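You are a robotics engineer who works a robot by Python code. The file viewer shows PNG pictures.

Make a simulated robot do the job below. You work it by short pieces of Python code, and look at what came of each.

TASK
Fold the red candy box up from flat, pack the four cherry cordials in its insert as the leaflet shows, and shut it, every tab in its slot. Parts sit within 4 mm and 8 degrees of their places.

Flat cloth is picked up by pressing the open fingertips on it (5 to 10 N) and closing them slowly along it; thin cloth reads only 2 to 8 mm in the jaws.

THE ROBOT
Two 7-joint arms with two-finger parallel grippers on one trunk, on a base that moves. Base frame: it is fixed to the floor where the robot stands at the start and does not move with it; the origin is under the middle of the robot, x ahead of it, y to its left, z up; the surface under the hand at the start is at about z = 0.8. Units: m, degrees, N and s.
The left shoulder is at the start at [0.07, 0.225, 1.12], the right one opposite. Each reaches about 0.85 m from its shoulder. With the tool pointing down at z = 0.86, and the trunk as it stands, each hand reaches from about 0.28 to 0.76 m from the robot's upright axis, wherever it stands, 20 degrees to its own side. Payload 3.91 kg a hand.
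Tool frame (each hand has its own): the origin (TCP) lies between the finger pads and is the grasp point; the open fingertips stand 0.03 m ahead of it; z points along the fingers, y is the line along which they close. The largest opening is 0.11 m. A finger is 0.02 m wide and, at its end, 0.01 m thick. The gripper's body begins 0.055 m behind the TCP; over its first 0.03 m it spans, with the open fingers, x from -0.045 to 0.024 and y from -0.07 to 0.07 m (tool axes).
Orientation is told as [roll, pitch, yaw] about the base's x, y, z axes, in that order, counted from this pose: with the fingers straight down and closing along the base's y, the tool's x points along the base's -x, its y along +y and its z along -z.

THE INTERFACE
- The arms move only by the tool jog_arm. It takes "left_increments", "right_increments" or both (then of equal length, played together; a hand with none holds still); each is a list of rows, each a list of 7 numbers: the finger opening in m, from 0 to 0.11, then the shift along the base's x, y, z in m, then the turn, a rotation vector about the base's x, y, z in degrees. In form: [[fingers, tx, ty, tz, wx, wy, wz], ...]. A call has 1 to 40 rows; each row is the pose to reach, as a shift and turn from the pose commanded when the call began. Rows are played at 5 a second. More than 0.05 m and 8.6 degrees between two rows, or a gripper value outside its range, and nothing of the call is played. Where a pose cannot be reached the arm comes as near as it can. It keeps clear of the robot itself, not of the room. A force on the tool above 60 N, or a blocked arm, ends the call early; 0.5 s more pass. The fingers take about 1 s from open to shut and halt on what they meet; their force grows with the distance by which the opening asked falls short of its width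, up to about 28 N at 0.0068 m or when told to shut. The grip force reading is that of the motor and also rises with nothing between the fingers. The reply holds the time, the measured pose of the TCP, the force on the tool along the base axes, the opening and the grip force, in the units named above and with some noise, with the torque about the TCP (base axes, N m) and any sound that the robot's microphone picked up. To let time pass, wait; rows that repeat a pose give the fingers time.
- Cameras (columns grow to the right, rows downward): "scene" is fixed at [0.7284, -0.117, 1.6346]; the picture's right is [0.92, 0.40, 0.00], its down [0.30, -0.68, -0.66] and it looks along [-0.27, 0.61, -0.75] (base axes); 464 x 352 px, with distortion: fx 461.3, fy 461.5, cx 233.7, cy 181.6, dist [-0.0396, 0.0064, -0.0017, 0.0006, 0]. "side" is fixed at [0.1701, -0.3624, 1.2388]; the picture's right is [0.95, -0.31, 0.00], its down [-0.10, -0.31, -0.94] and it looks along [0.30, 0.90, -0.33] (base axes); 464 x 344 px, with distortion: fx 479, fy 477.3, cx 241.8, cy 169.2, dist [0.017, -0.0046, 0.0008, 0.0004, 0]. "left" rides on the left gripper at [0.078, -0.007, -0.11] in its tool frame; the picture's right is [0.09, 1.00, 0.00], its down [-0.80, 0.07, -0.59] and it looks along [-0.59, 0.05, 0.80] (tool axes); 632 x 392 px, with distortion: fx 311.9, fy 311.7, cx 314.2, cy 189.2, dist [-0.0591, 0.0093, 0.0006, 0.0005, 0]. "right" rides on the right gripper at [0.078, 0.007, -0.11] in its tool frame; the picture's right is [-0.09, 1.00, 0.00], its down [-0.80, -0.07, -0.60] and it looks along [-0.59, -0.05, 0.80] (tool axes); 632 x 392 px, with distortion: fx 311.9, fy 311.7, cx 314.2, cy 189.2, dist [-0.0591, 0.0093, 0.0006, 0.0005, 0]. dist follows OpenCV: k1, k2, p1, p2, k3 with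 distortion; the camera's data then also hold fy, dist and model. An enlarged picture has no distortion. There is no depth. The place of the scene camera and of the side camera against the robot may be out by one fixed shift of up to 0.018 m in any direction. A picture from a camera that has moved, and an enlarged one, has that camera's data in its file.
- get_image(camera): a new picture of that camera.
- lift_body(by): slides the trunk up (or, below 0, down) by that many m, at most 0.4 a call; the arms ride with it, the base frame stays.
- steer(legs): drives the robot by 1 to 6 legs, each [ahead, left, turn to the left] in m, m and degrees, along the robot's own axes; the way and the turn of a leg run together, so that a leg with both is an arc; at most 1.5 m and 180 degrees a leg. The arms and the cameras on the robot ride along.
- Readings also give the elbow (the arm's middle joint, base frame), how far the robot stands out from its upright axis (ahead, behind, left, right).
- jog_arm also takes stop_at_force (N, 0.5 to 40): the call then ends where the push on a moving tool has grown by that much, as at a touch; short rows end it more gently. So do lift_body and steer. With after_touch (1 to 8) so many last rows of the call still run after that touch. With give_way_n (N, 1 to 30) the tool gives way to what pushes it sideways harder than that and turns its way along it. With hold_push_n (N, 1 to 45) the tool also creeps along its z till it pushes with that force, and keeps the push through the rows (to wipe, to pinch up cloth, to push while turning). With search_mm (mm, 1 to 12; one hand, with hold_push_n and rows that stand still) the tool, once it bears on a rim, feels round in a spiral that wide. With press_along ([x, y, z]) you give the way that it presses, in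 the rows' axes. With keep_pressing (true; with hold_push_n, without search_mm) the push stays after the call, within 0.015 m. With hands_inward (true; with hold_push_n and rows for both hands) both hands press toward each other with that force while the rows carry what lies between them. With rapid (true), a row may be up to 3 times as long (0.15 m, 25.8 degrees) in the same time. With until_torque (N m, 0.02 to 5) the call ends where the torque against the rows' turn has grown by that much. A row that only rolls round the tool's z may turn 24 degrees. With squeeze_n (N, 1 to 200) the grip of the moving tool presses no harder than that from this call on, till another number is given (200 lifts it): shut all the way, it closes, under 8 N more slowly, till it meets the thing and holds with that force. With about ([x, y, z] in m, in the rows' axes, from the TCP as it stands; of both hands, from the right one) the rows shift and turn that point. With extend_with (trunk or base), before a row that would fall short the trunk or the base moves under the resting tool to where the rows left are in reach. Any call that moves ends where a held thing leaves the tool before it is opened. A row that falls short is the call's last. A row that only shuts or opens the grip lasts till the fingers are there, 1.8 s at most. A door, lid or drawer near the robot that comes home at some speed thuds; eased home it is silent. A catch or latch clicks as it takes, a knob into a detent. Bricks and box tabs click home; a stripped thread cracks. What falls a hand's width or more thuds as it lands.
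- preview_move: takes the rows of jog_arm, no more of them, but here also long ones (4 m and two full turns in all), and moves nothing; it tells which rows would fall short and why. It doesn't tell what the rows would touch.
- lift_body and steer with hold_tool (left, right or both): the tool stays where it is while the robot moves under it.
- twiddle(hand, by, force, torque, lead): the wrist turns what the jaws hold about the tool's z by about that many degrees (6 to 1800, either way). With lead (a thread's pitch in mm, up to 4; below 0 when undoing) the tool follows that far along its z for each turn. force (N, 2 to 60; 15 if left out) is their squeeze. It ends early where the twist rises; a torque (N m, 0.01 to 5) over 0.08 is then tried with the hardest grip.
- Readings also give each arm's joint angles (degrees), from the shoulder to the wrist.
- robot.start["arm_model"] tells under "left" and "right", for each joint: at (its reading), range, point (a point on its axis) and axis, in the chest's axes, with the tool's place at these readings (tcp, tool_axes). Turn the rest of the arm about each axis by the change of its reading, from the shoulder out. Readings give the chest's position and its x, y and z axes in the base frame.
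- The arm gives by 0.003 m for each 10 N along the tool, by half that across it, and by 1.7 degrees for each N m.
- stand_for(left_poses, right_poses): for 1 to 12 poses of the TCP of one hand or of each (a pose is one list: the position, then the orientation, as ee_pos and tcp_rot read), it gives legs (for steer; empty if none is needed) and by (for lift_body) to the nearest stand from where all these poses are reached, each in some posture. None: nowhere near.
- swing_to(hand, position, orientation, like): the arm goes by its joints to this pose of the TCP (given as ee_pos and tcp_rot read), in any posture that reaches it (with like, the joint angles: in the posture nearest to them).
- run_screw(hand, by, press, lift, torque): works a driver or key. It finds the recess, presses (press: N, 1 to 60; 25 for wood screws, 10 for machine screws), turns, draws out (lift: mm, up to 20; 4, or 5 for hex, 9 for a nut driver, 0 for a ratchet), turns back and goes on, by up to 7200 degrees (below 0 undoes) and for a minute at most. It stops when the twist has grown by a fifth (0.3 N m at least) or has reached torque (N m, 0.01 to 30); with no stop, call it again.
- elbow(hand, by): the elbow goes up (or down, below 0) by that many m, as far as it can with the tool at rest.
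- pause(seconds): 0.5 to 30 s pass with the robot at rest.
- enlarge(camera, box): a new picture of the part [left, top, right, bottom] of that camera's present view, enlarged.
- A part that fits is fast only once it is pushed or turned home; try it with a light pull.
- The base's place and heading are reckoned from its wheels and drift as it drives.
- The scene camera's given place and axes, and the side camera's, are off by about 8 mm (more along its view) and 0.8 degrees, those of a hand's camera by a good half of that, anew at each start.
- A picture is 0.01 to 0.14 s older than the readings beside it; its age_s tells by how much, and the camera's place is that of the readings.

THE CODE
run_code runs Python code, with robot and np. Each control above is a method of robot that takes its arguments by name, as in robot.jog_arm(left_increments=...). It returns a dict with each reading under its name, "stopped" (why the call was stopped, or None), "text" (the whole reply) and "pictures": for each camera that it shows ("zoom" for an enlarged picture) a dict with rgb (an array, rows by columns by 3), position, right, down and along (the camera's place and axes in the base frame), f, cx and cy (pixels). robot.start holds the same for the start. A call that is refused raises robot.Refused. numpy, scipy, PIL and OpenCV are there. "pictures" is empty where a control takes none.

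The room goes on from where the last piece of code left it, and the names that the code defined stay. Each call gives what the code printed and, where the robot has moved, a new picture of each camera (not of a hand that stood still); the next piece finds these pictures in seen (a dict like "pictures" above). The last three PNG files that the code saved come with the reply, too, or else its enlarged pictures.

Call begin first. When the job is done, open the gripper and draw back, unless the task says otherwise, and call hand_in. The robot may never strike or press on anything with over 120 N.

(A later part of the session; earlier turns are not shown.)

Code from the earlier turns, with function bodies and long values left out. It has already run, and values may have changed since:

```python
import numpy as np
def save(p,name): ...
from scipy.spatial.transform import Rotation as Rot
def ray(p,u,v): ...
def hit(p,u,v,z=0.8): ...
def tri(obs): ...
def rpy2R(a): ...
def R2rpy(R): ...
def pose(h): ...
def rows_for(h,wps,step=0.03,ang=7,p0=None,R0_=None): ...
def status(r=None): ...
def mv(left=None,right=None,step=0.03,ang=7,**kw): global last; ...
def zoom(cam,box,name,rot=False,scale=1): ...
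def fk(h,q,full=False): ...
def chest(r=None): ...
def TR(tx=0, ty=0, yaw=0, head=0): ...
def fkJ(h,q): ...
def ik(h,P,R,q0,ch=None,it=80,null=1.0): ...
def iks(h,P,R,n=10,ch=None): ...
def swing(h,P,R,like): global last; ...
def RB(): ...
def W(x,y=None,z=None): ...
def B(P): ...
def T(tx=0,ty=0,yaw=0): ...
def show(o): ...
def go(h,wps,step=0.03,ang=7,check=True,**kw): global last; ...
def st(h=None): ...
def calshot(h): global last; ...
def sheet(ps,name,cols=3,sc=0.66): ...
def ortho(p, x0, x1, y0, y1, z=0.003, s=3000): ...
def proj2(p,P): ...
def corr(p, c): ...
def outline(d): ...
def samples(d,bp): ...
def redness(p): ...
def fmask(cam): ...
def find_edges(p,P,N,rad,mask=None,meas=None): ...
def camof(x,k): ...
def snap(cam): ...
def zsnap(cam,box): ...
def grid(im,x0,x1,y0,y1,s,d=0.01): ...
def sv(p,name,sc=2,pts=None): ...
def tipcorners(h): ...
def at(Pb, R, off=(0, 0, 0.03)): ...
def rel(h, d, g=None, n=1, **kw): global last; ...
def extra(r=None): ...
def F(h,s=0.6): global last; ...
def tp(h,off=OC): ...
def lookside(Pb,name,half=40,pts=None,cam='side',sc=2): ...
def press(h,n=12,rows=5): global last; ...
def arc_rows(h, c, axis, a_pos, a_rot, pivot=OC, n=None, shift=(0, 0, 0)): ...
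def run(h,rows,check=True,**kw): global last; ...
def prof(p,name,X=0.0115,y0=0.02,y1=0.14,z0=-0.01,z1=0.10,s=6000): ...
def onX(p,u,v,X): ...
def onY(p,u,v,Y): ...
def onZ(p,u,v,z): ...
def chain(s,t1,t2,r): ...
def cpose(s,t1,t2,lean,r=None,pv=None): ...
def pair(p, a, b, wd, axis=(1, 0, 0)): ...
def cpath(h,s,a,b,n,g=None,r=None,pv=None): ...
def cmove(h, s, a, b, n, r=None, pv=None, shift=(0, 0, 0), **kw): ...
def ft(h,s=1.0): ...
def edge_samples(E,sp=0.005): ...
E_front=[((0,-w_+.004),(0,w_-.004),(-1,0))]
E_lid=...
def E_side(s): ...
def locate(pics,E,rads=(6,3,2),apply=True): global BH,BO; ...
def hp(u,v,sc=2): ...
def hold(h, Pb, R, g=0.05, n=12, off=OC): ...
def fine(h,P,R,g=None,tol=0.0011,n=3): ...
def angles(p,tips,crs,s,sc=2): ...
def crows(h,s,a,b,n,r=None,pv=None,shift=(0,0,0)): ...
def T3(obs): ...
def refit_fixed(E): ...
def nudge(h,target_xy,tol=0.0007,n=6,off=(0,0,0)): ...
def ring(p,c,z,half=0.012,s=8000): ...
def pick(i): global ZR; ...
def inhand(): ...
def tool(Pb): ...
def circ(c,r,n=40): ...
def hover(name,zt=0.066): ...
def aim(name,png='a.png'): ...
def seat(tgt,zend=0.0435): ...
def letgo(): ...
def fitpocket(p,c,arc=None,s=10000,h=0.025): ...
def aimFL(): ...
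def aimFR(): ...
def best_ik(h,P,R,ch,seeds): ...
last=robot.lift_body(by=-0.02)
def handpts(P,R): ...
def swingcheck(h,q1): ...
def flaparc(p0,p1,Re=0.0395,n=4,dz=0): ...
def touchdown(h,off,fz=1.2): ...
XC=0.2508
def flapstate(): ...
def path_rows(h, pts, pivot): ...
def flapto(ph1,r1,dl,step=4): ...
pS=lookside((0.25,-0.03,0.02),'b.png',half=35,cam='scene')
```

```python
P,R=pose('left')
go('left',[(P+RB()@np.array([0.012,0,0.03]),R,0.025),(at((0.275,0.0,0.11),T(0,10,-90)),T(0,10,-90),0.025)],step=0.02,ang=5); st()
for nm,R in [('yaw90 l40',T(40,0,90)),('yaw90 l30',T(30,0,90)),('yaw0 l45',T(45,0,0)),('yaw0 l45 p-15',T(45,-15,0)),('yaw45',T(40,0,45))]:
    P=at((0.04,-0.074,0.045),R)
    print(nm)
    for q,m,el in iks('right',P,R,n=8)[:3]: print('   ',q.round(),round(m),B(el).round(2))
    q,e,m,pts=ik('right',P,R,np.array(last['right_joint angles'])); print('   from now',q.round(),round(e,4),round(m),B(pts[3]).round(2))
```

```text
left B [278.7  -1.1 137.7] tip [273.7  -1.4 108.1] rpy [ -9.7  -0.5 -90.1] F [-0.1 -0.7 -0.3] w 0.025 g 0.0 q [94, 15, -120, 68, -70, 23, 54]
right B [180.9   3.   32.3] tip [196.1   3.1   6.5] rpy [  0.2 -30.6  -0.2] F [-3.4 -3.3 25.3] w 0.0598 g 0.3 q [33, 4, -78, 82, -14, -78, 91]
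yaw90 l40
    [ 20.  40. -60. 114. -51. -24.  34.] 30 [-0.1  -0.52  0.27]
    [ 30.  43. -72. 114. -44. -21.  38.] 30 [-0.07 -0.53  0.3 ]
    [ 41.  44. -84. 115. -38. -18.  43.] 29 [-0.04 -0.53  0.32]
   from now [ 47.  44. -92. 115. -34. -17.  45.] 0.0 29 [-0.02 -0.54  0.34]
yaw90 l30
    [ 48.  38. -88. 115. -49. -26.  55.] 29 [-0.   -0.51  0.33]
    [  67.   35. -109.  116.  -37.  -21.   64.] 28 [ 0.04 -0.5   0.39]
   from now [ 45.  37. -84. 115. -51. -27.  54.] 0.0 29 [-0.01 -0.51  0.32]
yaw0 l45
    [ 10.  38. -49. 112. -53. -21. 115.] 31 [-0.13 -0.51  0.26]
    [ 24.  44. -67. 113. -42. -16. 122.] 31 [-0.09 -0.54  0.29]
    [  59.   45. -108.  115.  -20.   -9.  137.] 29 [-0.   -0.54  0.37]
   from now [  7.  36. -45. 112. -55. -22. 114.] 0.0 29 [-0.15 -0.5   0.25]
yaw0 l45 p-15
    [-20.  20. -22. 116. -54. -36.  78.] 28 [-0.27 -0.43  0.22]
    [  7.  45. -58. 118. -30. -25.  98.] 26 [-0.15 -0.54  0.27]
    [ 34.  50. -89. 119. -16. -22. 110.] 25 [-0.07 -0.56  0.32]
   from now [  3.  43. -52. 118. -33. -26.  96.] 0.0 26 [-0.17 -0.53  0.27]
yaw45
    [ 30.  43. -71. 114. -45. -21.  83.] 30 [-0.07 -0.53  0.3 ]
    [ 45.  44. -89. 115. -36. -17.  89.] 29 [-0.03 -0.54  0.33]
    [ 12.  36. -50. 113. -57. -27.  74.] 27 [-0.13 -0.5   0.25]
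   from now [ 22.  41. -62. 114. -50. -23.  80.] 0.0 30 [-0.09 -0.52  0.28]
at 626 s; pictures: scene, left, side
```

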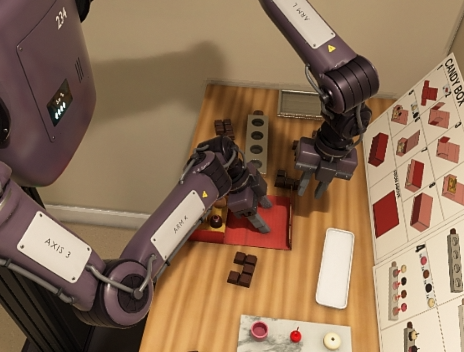

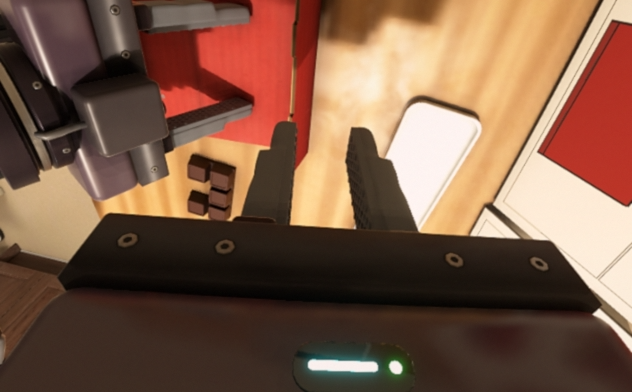

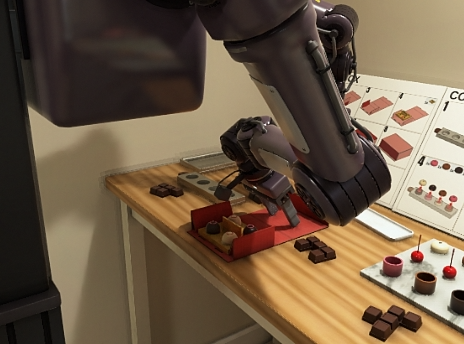

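```python
XA=0.108; LB=0.044; LC=0.0988; ZH=0.0015
def lidpts(a,b,c=99):
    A=np.array([XA,ZH]); u=lambda d:np.array([np.cos(np.radians(d)),np.sin(np.radians(d))])
    Bq=A+LB*u(a); Cq=Bq+LC*u(a+b); return A,Bq,Cq,Cq+0.043*u(a+b+c),u(a+b+c)
def grippose(a,b,c=99,Y=0.0,tx=0,rtip=0.022):
    A,Bq,Cq,E,uf=lidpts(a,b,c); q=Cq+rtip*uf
    R=Rot.from_rotvec(RB()@np.array([0,1,0.])*np.radians(-(a+b+c-90))).as_matrix()@T(tx,0,-90)
    return at((q[0],Y,q[1]),R),R
for tx in (0,-15,-30):
    q=np.array(last['left_joint angles']); print('tx',tx)
    for a,b,c in [(0,0,99),(10,7,99),(25,15,97),(40,17,94),(55,18,90),(70,18,85),(85,18,80)]:
        P,R=grippose(a,b,c,tx=tx)
        q,e,m,pts=ik('left',P,R,q); hpn=handpts(P,R)
        print(a,b,c,'tcp',(B(P)*1000).round(),q.round(),round(e,4),round(m),'elbow',B(pts[3]).round(2),'wrist',B(pts[5]).round(2),'minz',hpn[:8,2].min().round(3))
print(last['text'])
```

```text
tx 0
0 0 99 tcp [243.   0.  53.] [  82.   26. -114.   87.  -57.  -14.   60.] 0.0 27 elbow [0.09 0.23 0.45] wrist [ 0.21 -0.    0.24] minz 0.096
10 7 99 tcp [223.  -0.  85.] [  78.   36. -109.  105.  -55.  -40.   62.] 0.0 29 elbow [0.06 0.27 0.44] wrist [ 0.14 -0.    0.26] minz 0.104
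25 15 97 tcp [186.  -0. 119.] [  77.   43. -119.  122.  -26.  -70.   46.] 0.0 22 elbow [0.04 0.3  0.44] wrist [ 0.05 -0.    0.25] minz 0.105
40 17 94 tcp [150.   0. 138.] [  81.   28. -129.  124.  -54.  -91.   88.] 0.0 18 elbow [0.08 0.24 0.44] wrist [-0.02  0.    0.23] minz 0.103
55 18 90 tcp [112.  -0. 147.] [  73.   26. -132.  125.  -50. -112.   87.] 0.0 3 elbow [0.08 0.23 0.4 ] wrist [-0.07  0.    0.2 ] minz 0.096
70 18 85 tcp [ 75.   0. 148.] [  73.   15. -146.  123.  -30. -115.   83.] 0.0695 0 elbow [0.09 0.18 0.39] wrist [-0.12  0.    0.17] minz 0.085
85 18 80 tcp [ 38.  -0. 139.] [  63.    8. -147.  117.  -26. -115.   84.] 0.1544 0 elbow [0.07 0.14 0.34] wrist [-0.17 -0.02  0.14] minz 0.063
tx -15
0 0 99 tcp [243.   8.  52.] [  76.   39. -108.   90.  -46.   -8.   47.] 0.0 38 elbow [0.05 0.28 0.43] wrist [0.21 0.06 0.23] minz 0.087
10 7 99 tcp [223.   8.  84.] [  69.   51. -102.  108.  -35.  -30.   38.] 0.0 36 elbow [0.01 0.33 0.42] wrist [0.14 0.06 0.25] minz 0.095
25 15 97 tcp [186.   8. 118.] [  53.   61. -103.  124.   10.  -47.   -2.] 0.0 20 elbow [-0.05  0.36  0.4 ] wrist [0.05 0.06 0.24] minz 0.099
40 17 94 tcp [151.   8. 137.] [ 31.  59. -99. 126.  52. -39. -43.] 0.0 18 elbow [-0.1   0.36  0.35] wrist [-0.01  0.06  0.23] minz 0.099
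55 18 90 tcp [113.   8. 147.] [ -2.  55. -77. 126.  60. -17. -64.] 0.0 18 elbow [-0.18  0.34  0.31] wrist [-0.06  0.06  0.2 ] minz 0.094
70 18 85 tcp [ 76.   8. 148.] [-23.  48. -61. 123.  57.   5. -73.] 0.0 21 elbow [-0.26  0.32  0.3 ] wrist [-0.11  0.06  0.17] minz 0.084
85 18 80 tcp [ 39.   8. 139.] [-34.  41. -54. 116.  55.  25. -75.] 0.0 28 elbow [-0.3  0.3  0.3] wrist [-0.14  0.06  0.13] minz 0.063
tx -30
0 0 99 tcp [243.  15.  49.] [  70.   47. -105.   89.  -35.    5.   37.] 0.0 42 elbow [0.02 0.31 0.42] wrist [0.22 0.11 0.21] minz 0.073
10 7 99 tcp [225.  15.  81.] [ 62.  58. -99. 106. -23. -11.  25.] 0.0 38 elbow [-0.03  0.35  0.41] wrist [0.15 0.11 0.23] minz 0.082
25 15 97 tcp [188.  15. 116.] [ 48.  68. -97. 120.   7. -22.  -2.] 0.0 24 elbow [-0.09  0.38  0.41] wrist [0.07 0.11 0.23] minz 0.089
40 17 94 tcp [154.  15. 136.] [ 34.  70. -97. 125.  32. -19. -26.] 0.0 19 elbow [-0.11  0.39  0.4 ] wrist [0.01 0.11 0.22] minz 0.092
55 18 90 tcp [116.  15. 146.] [ 18.  68. -93. 125.  49.  -8. -45.] 0.0 19 elbow [-0.14  0.38  0.37] wrist [-0.04  0.11  0.19] minz 0.09
70 18 85 tcp [ 79.  15. 147.] [ -1.  64. -82. 122.  55.   7. -57.] 0.0 22 elbow [-0.18  0.37  0.35] wrist [-0.08  0.11  0.17] minz 0.082
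85 18 80 tcp [ 42.  15. 139.] [-19.  58. -68. 116.  55.  24. -65.] 0.0 28 elbow [-0.23  0.36  0.33] wrist [-0.12  0.11  0.13] minz 0.063
t: 625.9
left_ee_pos: [0.6271, 0.5171, 0.9379]
left_tcp_rot: [-9.7, -0.5, -72.6]
left_ft_force: [0.1, -0.7, -0.3]
left_torque: [0.0, 0.0, 0.0]
left_grip_width: 0.025
left_grasp_force: 0.0
left_joint angles: [94.5, 14.6, -119.5, 67.7, -70.3, 22.7, 54.0]
left_elbow: [0.4201, 0.6304, 1.3109]
right_ee_pos: [0.5325, 0.4917, 0.8325]
right_tcp_rot: [0.2, -30.6, 17.3]
right_ft_force: [-2.2, -4.2, 25.3]
right_still pressing with: 26
right_torque: [-0.3, -0.25, 0.02]
right_grip_width: 0.0598
right_grasp_force: 0.3
right_joint angles: [32.7, 3.9, -77.7, 81.5, -13.5, -77.5, 90.7]
right_elbow: [0.441, 0.1036, 1.0477]
left joints allow a turn about the tool's z of: [240.0, -120.0]
trunk travel left (down, up): [-0.796, 0.144]
robot x, y, heading: [0.1531, 0.2531, 16.8]
stands out: [0.623, 0.265, 0.364, 0.291]
chest position: [0.1527, 0.2531, 1.2969]
chest axes: [[0.9567, 0.2909, -0.0016], [-0.2909, 0.9567, 0.0002], [0.0015, 0.0003, 1.0]]
at 626 s; pictures: none, as the robot has not moved
```

```python
P,R=pose('right')
go('right',[(P+RB()@np.array([-0.003,0,0.02]),R,0.06),(P+RB()@np.array([-0.02,-0.02,0.11]),R,0.06)],step=0.02); st('right')
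Rr=T(40,0,90)
wps=[(at((0.11,-0.10,0.13),T(25,-20,20)),T(25,-20,20),0.03),(at((0.04,-0.11,0.11),Rr),Rr,0.02)]
rows=rows_for('right',wps); print(len(rows), robot.preview_move(right_increments=rows)['text'])
```

```text
right B [161.6 -20.1 132.9] tip [176.7 -20.  106.9] rpy [  0.3 -30.1  -0.2] F [0.1 0.4 1.5] w 0.0598 g 0.1 q [26, 7, -65, 101, -19, -93, 84]
14 every row is in reach
at 628 s; pictures: scene, right, side
```

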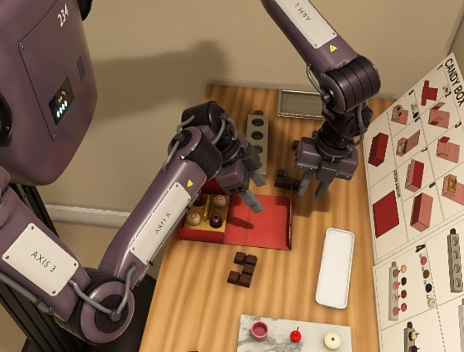

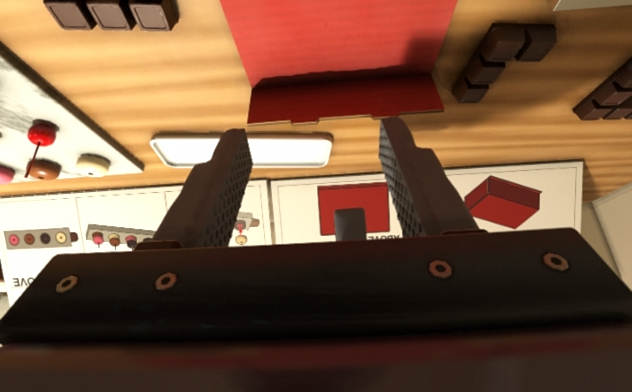

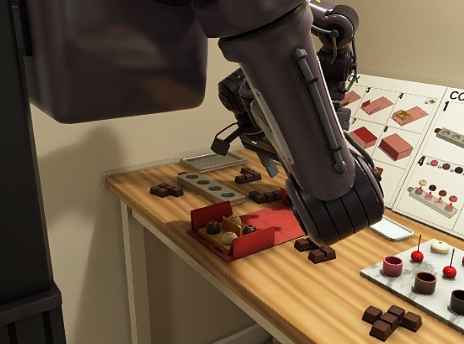

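```python
go('right',wps[:1]); st('right'); print('elbow',B(np.array(last['right_elbow'])).round(2))
go('right',wps[1:]); st('right'); print('elbow',B(np.array(last['right_elbow'])).round(2))
pr=snap('right'); 
ridge=[W((x,y,z)) for x in(0.0115,0.1065) for y in(-0.0745,0.0745) for z in(0.003,0.045)]+[W((0,y,0.003)) for y in(-0.0745,0.0745)]+[W((XC,y,0.003)) for y in(-0.0745,0.0745)]
sv(pr,'a.png',2,np.array(ridge))
lookside((0.06,0,0.02),'b.png',half=50,pts=np.array(ridge),cam='scene')
print(E_front, E_lid)
```

```text
right B [ 101.1 -113.6  151. ] tip [ 110.4 -101.   125.4] rpy [ 16.6 -27.1  20.3] F [ 0.6 -0.2  0.1] w 0.0296 g 0.1 q [16, 27, -40, 124, -78, -56, 109]
elbow [-0.1  -0.46  0.24]
right B [  39.5 -127.3  135.5] tip [  39.4 -107.9  112.6] rpy [ -0.  -40.2  90.2] F [-0.2 -0.  -0.6] w 0.0195 g 0.0 q [16, 45, -45, 126, -64, -22, 42]
elbow [-0.12 -0.54  0.29]
[((0, np.float64(-0.06996217999291036)), (0, np.float64(0.06996217999291036)), (-1, 0))] [((0.115, np.float64(0.07396217999291037)), (np.float64(0.290540455519176), np.float64(0.07396217999291037)), (0, 1)), ((0.115, np.float64(-0.07396217999291037)), (np.float64(0.290540455519176), np.float64(-0.07396217999291037)), (0, -1)), ((np.float64(0.294540455519176), 0.046), (np.float64(0.294540455519176), np.float64(0.06996217999291036)), (1, 0)), ((np.float64(0.294540455519176), -0.046), (np.float64(0.294540455519176), np.float64(-0.06996217999291036)), (1, 0)), ((np.float64(0.294540455519176), -0.014), (np.float64(0.294540455519176), 0.014), (1, 0))]
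at 633 s; pictures: scene, right, side, a.png, b.png
```

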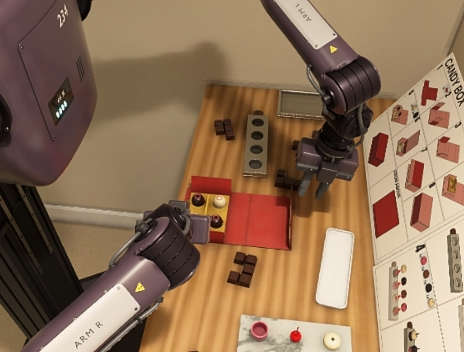

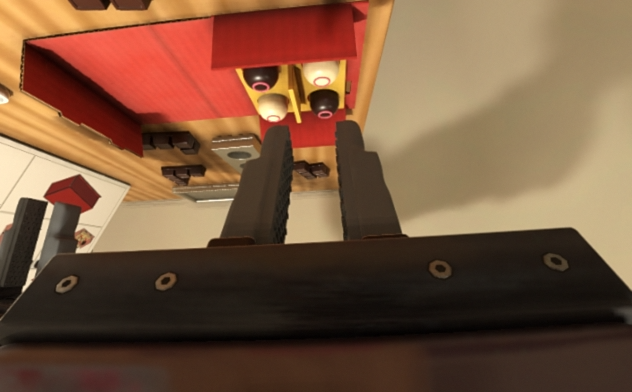

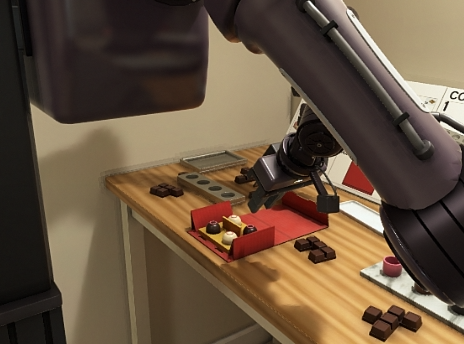

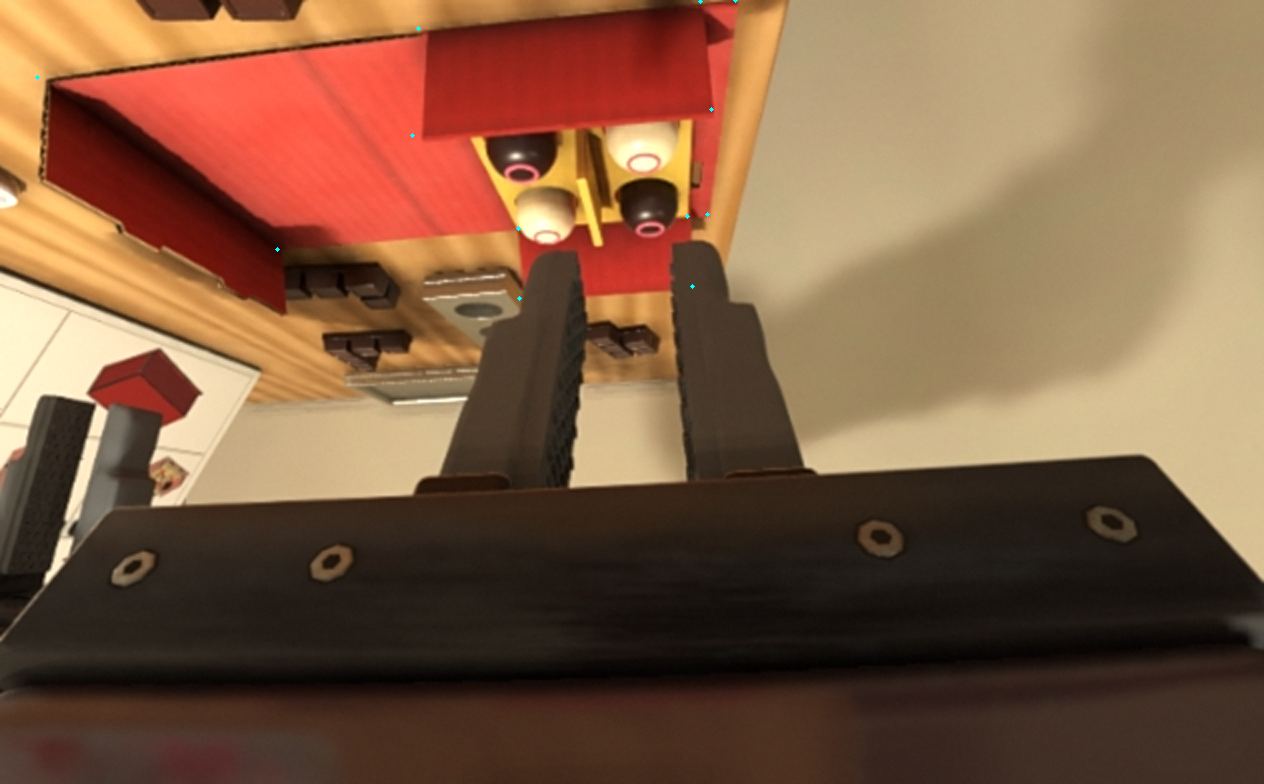

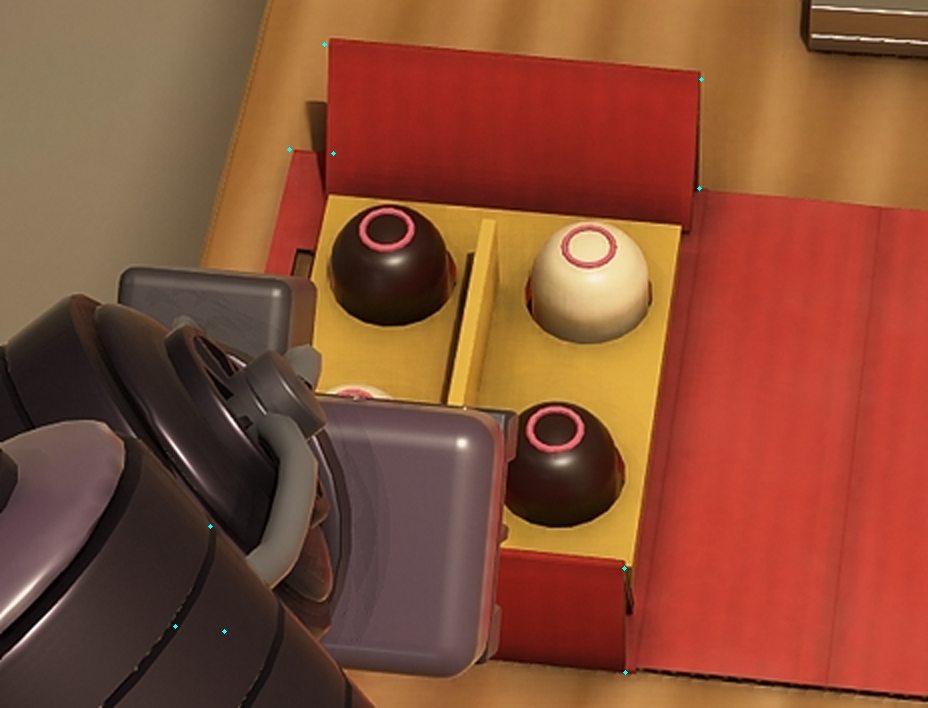

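```python
TIP=(0,0,0.03)
go('right',[(at((0.045,-0.0755,0.075),Rr),Rr,0.02),(at((0.045,-0.0755,0.052),Rr),Rr,0.02)],step=0.012)
nudge('right',(0.045,-0.0755),off=TIP,n=4)
f0=F('right',0.8); print('zero',f0.round(1))
for i in range(14):
    rel('right',(0,0,-0.0012)); f=F('right',0.5); t=tp('right',TIP)
    print((t*1000).round(1),f.round(1))
    if f[2]>5: break
pr=snap('right'); sv(pr,'a.png',2,np.array(ridge))
lookside((0.06,-0.05,0.04),'b.png',half=40,pts=np.array(ridge),cam='side')
```

```text
nudged 3 [ 45.6 -76.1  52.4]
zero [-1.   0.5  0.1]
[ 45.1 -76.6  51.1] [ 0.4 -0.2 -0.1]
[ 44.2 -76.6  48.3] [-0.1 -0.3 -0.9]
[ 45.  -76.   47.7] [ 0.4 -0.5 -0.4]
[ 45.4 -76.8  48.1] [-0.5 -0.7  0. ]
[ 44.1 -76.   46. ] [0.4 0.2 0.9]
[ 43.6 -77.5  45.7] [-0.3  0.2 -0.2]
[ 44.2 -75.4  43.6] [-0.   0.9  0. ]
[ 46.8 -76.   43.3] [-0.1 -0.2 -0.3]
[ 46.8 -75.5  43.2] [ 1.1 -0.6  1.4]
[ 46.8 -75.6  43. ] [ 0.2 -1.2  3.1]
[ 46.8 -75.6  42.9] [ 0.5 -0.6  6.7]
at 648 s; pictures: scene, right, side, a.png, b.png
```

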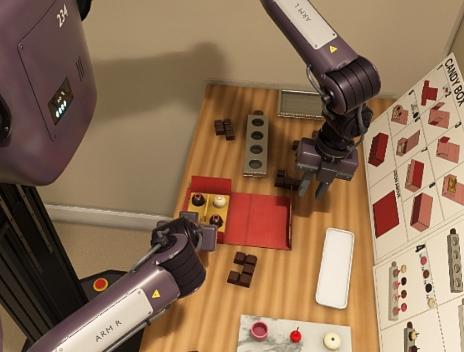

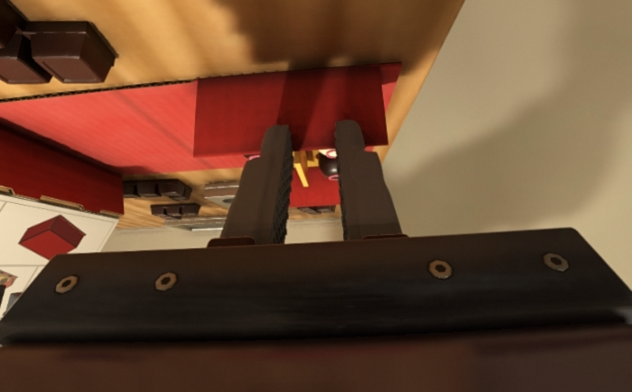

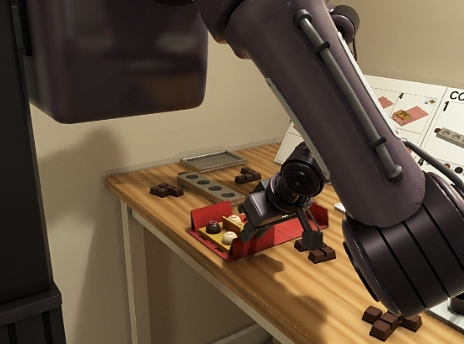

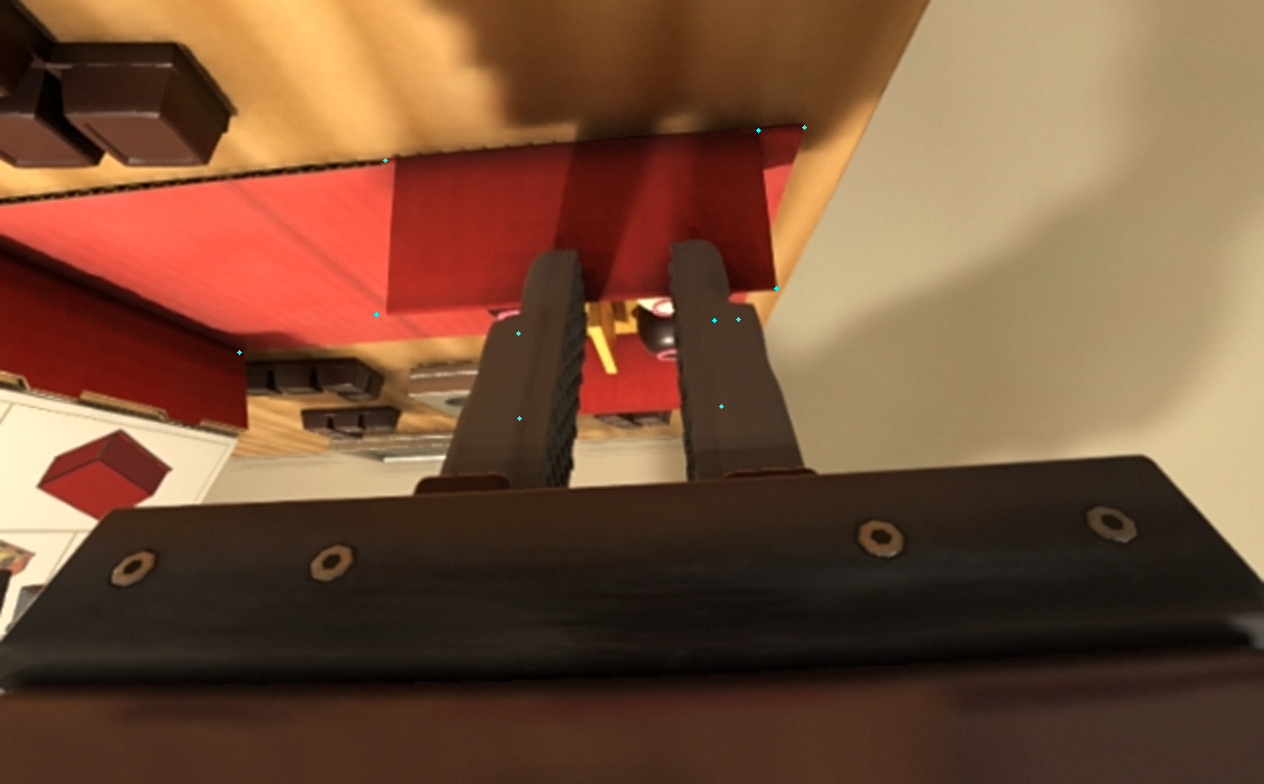

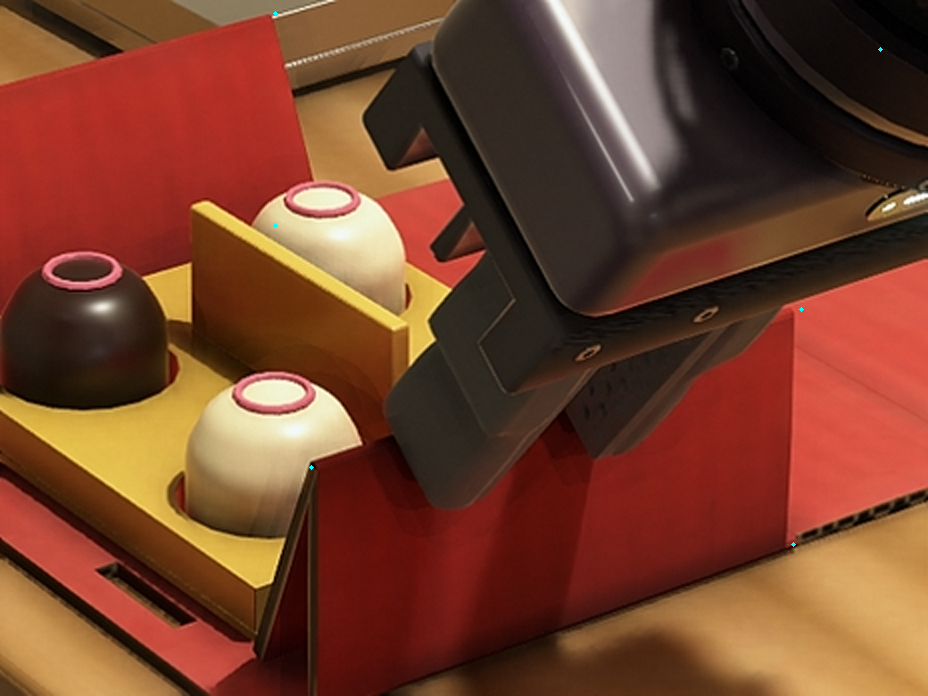

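```python
d=RB()@np.array([0,0.17,-1.]); d/=np.linalg.norm(d)
last=robot.jog_arm(right_increments=[[0.02,0,0,0,0,0,0]]*6,hold_push_n=12,keep_pressing=True,press_along=[float(x) for x in d]); extra(); ft('right'); st('right')
P0,R0g=grippose(0,0,99,tx=-25,rtip=0.022)
up=RB()@np.array([np.cos(np.radians(99)),0,np.sin(np.radians(99))])
go('left',[(P0+up*0.06,R0g,0.024)],step=0.02); st()
go('left',[(P0+up*0.032,R0g,0.024)],step=0.02); st('left')
p=snap('left'); 
E=lidpts(0,0,99)[3]; fl=[W((E[0],y,E[1])) for y in(-0.0745,-0.019,0.019,0.0745)]+[W((XC,y,0.003)) for y in(-0.0745,0.0745)]
sv(p,'a.png',2,np.array(fl))
```

```text
right F [-1.3 -2.3 10.9] T [0.19 0.   0.04]
right B [ 45.8 -95.2  64.4] tip [ 45.8 -75.8  41.5] rpy [ -0.3 -40.3  90.4] F [-1.3 -2.3 10.9] w 0.0195 g 0.0 q [13, 37, -52, 112, -55, -26, 28]
left B [233.6  15.2 110.8] tip [237.7   2.6  83.9] rpy [  9.6 -24.6 -94. ] F [ 0.3  0.1 -0.2] w 0.0242 g 0.1 q [86, 48, -114, 101, -39, 2, 49]
right B [ 45.8 -94.9  64.4] tip [ 45.8 -75.5  41.5] rpy [ -0.3 -40.2  90.4] F [-1.7 -3.3 11.1] w 0.0195 g 0.0 q [13, 37, -52, 112, -55, -26, 28]
left B [237.   11.9  82.4] tip [241.3  -0.7  55.5] rpy [ 10.  -24.5 -94.2] F [0.3 1.2 0.1] w 0.0242 g 0.1 q [82, 46, -115, 97, -36, 1, 47]
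at 654 s; pictures: scene, left, side, a.png
```

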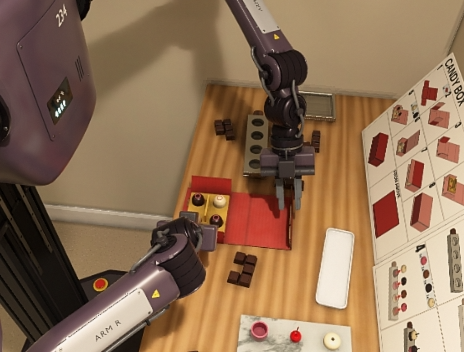

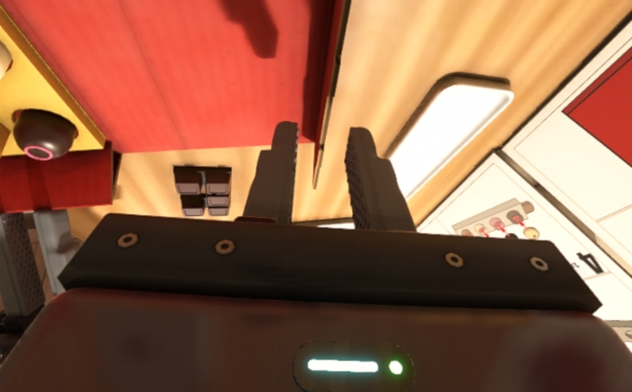

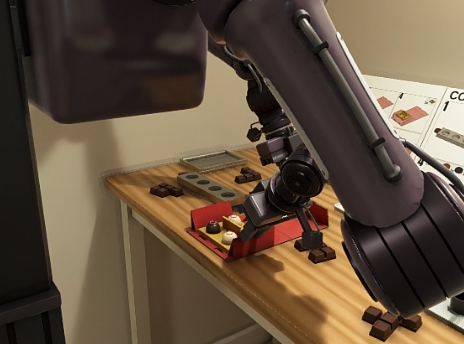

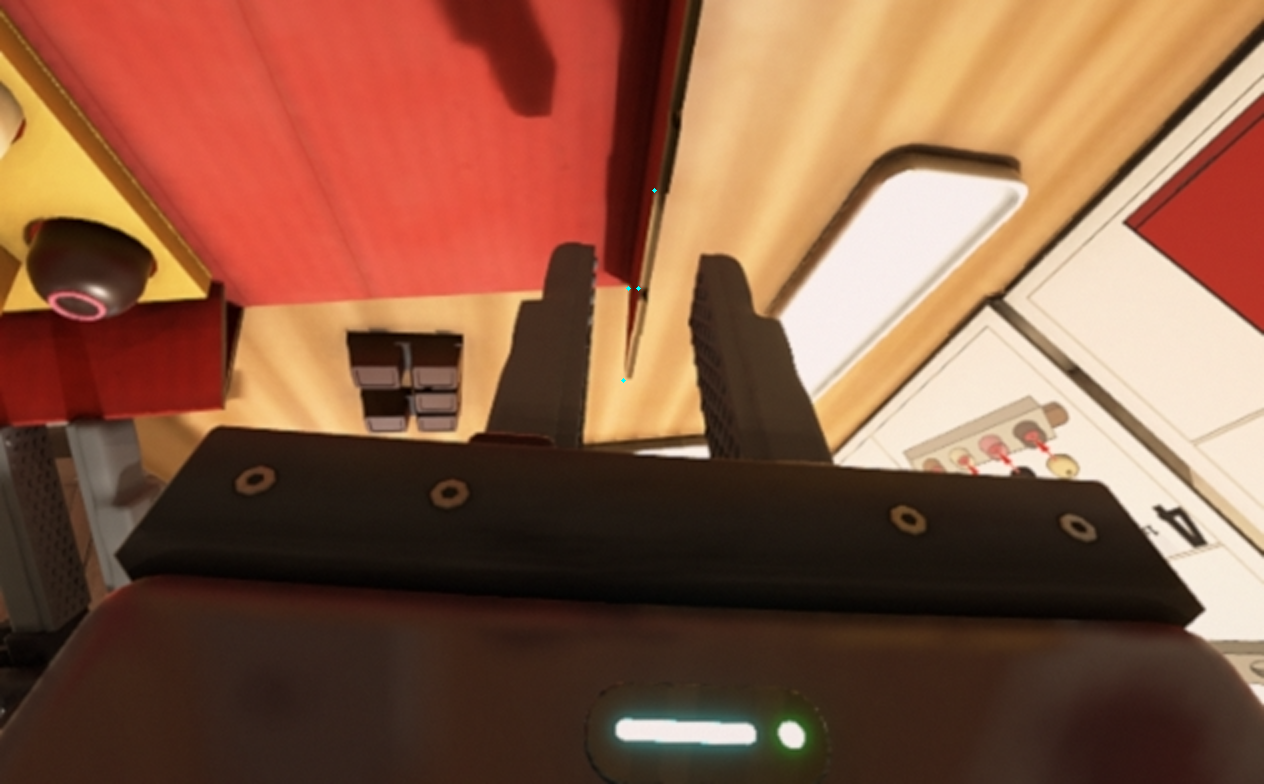

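```python
Pg=P0+RB()@np.array([0.0007,0,0])
go('left',[(Pg+up*0.004,R0g,0.024)],step=0.01,stop_at_force=5); extra(); fine('left',Pg,R0g); st('left')
rel('left',(0,0,0),g=0.009,n=2); ft('left',0.5)
rel('left',(0,0,0),g=0.0,n=3,squeeze_n=15); extra(); ft('left'); st()
```

```text
left B [243.   11.6  51.6] tip [247.3  -1.   24.7] rpy [  9.9 -24.5 -94.2] F [ 0.1 -0.6  0.6] w 0.0242 g 0.0 q [79, 42, -116, 91, -32, 2, 45]
left F [ 0.6  0.2 -0.4] T [ 0.    0.   -0.04]
left F [ 1.7  0.8 -0.2] T [ 0.01 -0.01 -0.02]
left B [243.4  12.7  50.1] tip [247.7  -0.1  23.3] rpy [ 10.  -24.9 -94.2] F [ 1.7  0.8 -0.2] w 0.0025 g 14.7 q [79, 43, -116, 91, -32, 2, 45]
right B [ 46.7 -94.7  65.3] tip [ 46.7 -75.3  42.4] rpy [ -0.3 -40.2  90.4] F [-1.6 -2.5 10.6] w 0.0195 g 0.1 q [13, 37, -52, 112, -55, -26, 28]
at 661 s; pictures: scene, left, side
```

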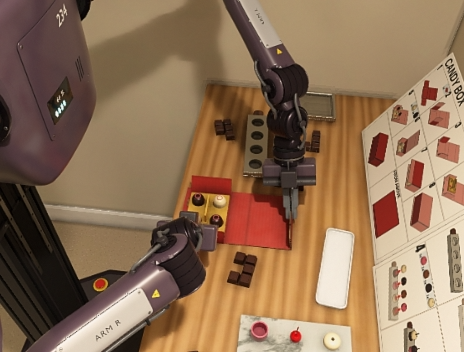

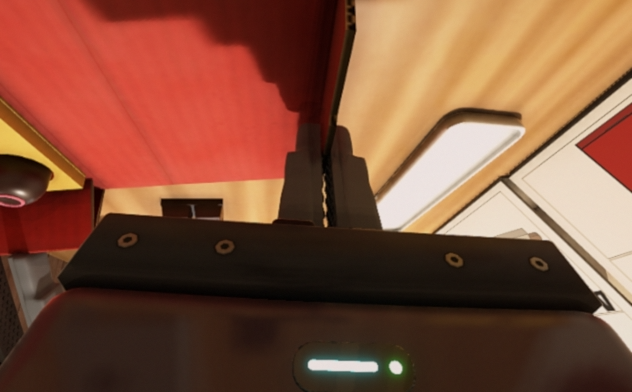

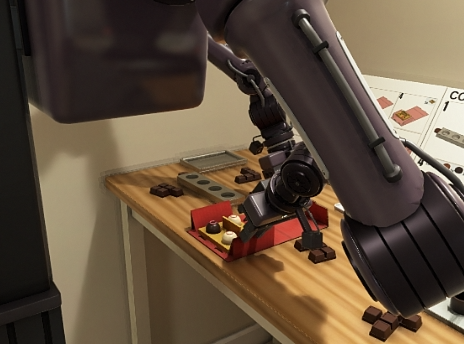

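```python
Pg0,Rg0=pose('left')
def lidpose(a,b,c):
    # rigid motion of the flap from (0,0,99) applied to the gripping pose
    C0=lidpts(0,0,99)[2]; C1=lidpts(a,b,c)[2]; Rm=Rot.from_rotvec(RB()@np.array([0,1,0.])*np.radians(-(a+b+c-99))).as_matrix()
    return W((C1[0],0,C1[1]))+Rm@(Pg0-W((C0[0],0,C0[1]))),Rm@Rg0
cur=np.array([0,0,99.])
def lidmove(tg,step=4,**kw):
    global cur
    tg=np.array(tg,float); n=int(np.ceil(max(abs((tg-cur).sum()),abs(tg-cur).max())/step))
    Pc,Rc=lidpose(*cur); rows=[]
    for i in range(1,n+1):
        P,R=lidpose(*(cur+(tg-cur)*i/n)); rows.append([0.0,*map(float,P-Pc),*map(float,np.degrees(Rot.from_matrix(R@Rc.T).as_rotvec()))])
    run('left',rows,**kw); cur=tg
    f=F('left',0.6); P,R=lidpose(*cur)
    print(cur,'F',f.round(1),'T',(np.array(last['left_torque'])@RB()).round(2),'err',((B(pose('left')[0])-B(P))*1000).round(1),'holder',(np.array(last['right_ft_force'])@RB()).round(1),(tp('right',TIP)*1000).round(1),'q',np.round(last['left_joint angles']),'elbow',B(np.array(last['left_elbow'])).round(2))
lidmove((10,7,99),step=3)
lidmove((25,14,99),step=3)
lookside((0.13,-0.03,0.04),'a.png',half=65,cam='scene')
```

```text
[10.  7. 99.] F [ 0.8  1.8 -0.8] T [ 0.07 -0.02 -0.01] err [0.3 0.2 1.7] holder [-1.7 -3.  13.1] [ 46.8 -75.1  42.4] q [  80.   53. -120.  108.  -18.  -17.   35.] elbow [0.01 0.34 0.46]
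[25. 14. 99.] F [-1.2 -0.1 -1.8] T [ 0.15  0.1  -0.02] err [ 0.6 -1.5 -0.3] holder [ 0.  -1.9 11.8] [ 47.1 -74.9  42.3] q [  70.   62. -124.  121.   17.  -31.    2.] elbow [-0.04  0.37  0.44]
at 666 s; pictures: scene, left, side, a.png
```

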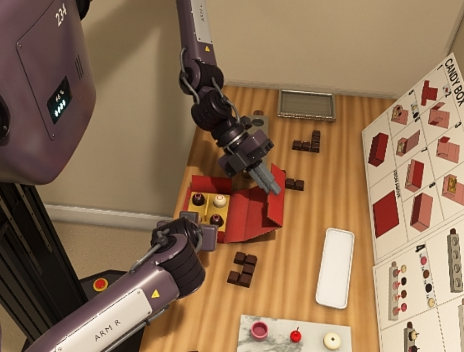

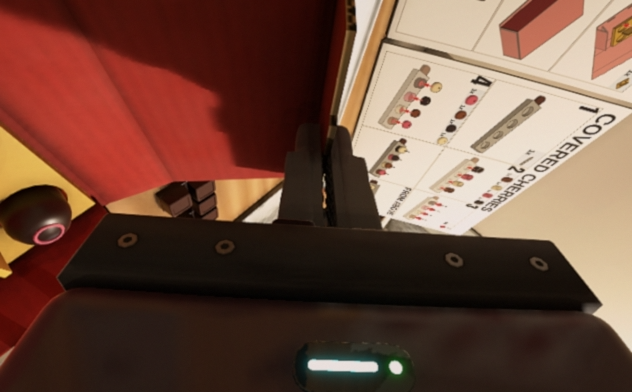

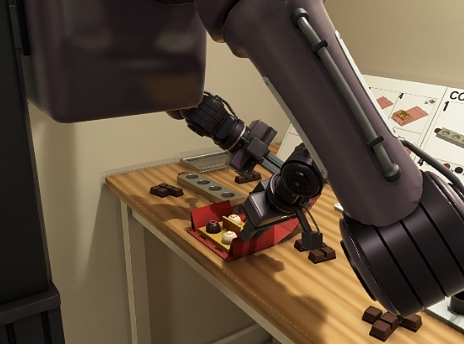

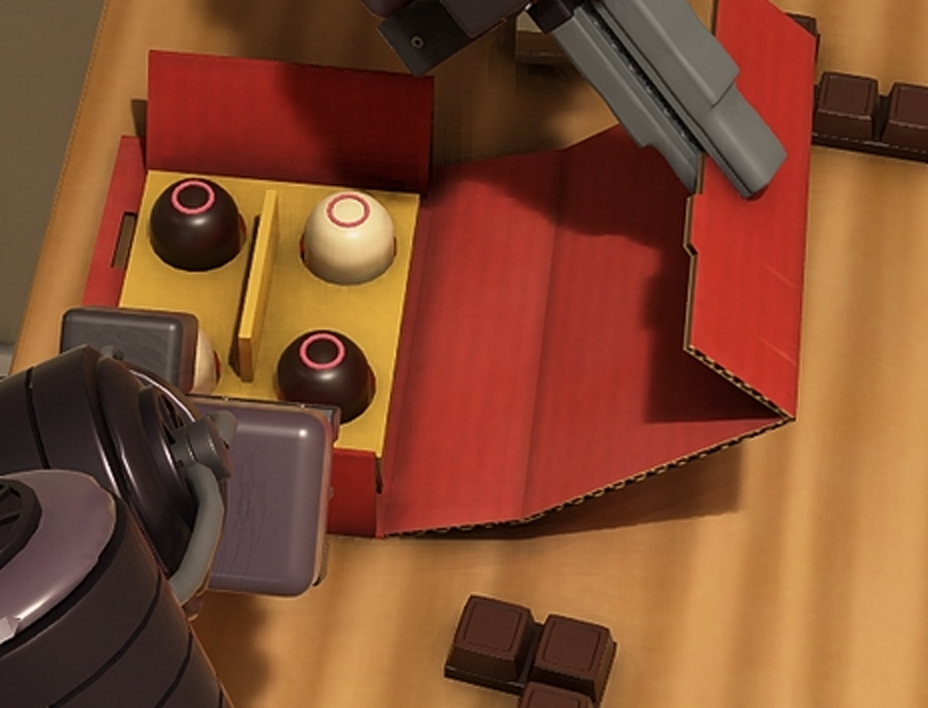

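```python
lidmove((45,18,97),step=3)
lidmove((60,20,94),step=3)
lookside((0.10,-0.03,0.06),'a.png',half=65,cam='scene')
```

```text
[45. 18. 97.] F [ 0.1  1.4 -1.1] T [ 0.28  0.11 -0.02] err [-0.8  0.1 -0.3] holder [ 0.3 -2.1 12. ] [ 46.3 -74.2  41.8] q [  47.   59. -124.  122.   61.  -21.  -39.] elbow [-0.07  0.36  0.38]
[60. 20. 94.] F [ 1.   2.  -1.4] T [0.26 0.05 0.  ] err [ 0.3 -0.9 -0. ] holder [ 0.8 -2.  11.9] [ 46.2 -74.2  41.7] q [  31.   56. -119.  117.   76.   -5.  -53.] elbow [-0.09  0.35  0.34]
at 672 s; pictures: scene, left, side, a.png
```

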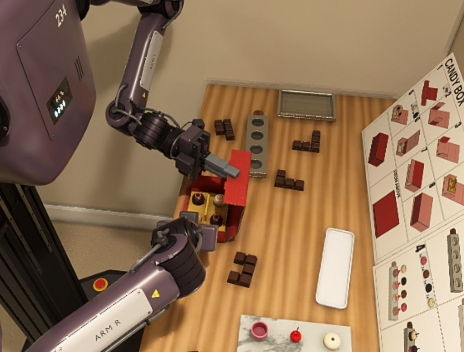

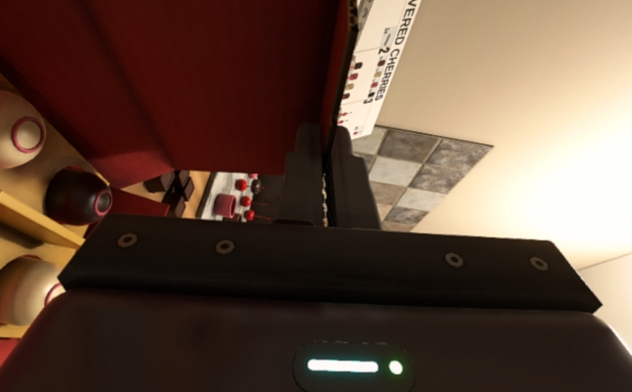

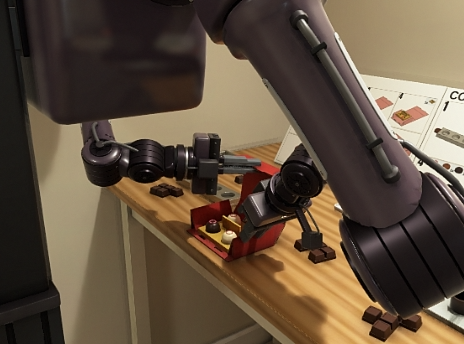

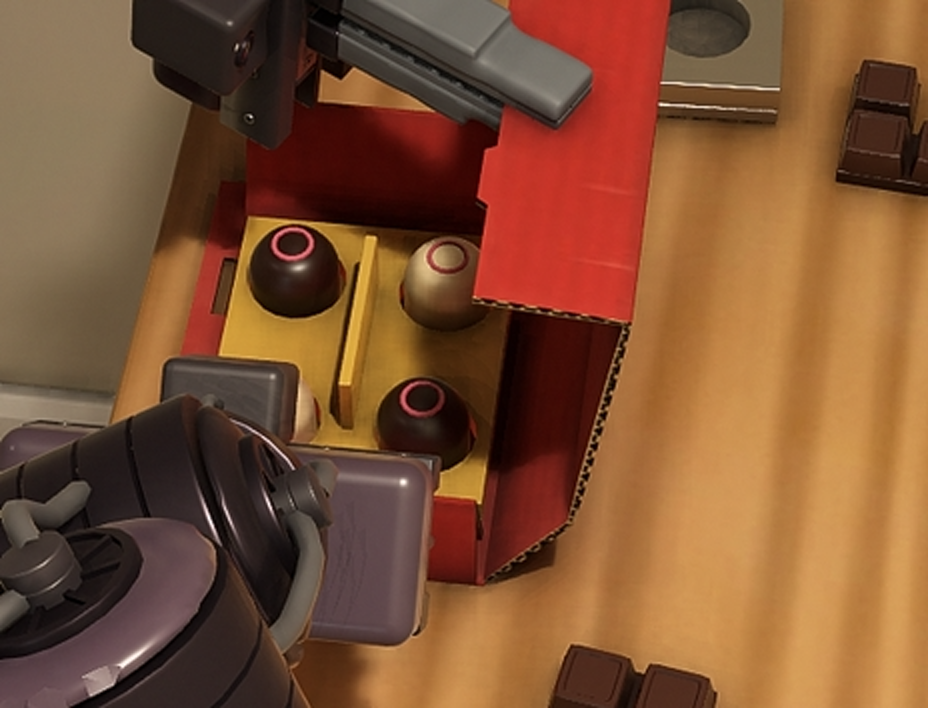

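```python
print((handpts(*lidpose(72,20,90))*1000).round()[:8])
lidmove((72,20,90),step=3)
lookside((0.10,-0.03,0.06),'a.png',half=65,cam='scene')
lidmove((55,10,95),step=4)
lidmove((44,4,98),step=4)
lookside((0.14,-0.03,0.06),'b.png',half=65,cam='scene')
```

```text
[[  3.  -5.  68.]
 [-47.  19.  66.]
 [ -2.  -4. 208.]
 [-52.  19. 206.]
 [ 32.  58.  69.]
 [-18.  81.  67.]
 [ 27.  58. 209.]
 [-23.  81. 207.]]
[72. 20. 90.] F [ 0.3  2.9 -1.4] T [0.25 0.12 0.04] err [ 0.  -1.  -1.2] holder [-1.  -2.7 12.5] [ 46.  -74.3  41.7] q [  19.   53. -112.  112.   81.    7.  -58.] elbow [-0.12  0.34  0.31]
[55. 10. 95.] F [0.5 3.7 0.9] T [ 0.2  -0.1  -0.14] err [-1.   0.2  0.8] holder [-0.5 -2.6 11.9] [ 45.9 -74.2  41.6] q [  29.   64. -104.  125.   55.  -17.  -44.] elbow [-0.11  0.37  0.36]
[44.  4. 98.] F [0.9 2.5 1.1] T [ 0.14 -0.09 -0.13] err [-0.5 -0.2  0.8] holder [-0.3 -2.4 11.6] [ 45.7 -74.   41.6] q [ 39.  67. -98. 125.  28. -28. -22.] elbow [-0.1   0.38  0.39]
at 677 s; pictures: scene, left, side, a.png, b.png
```

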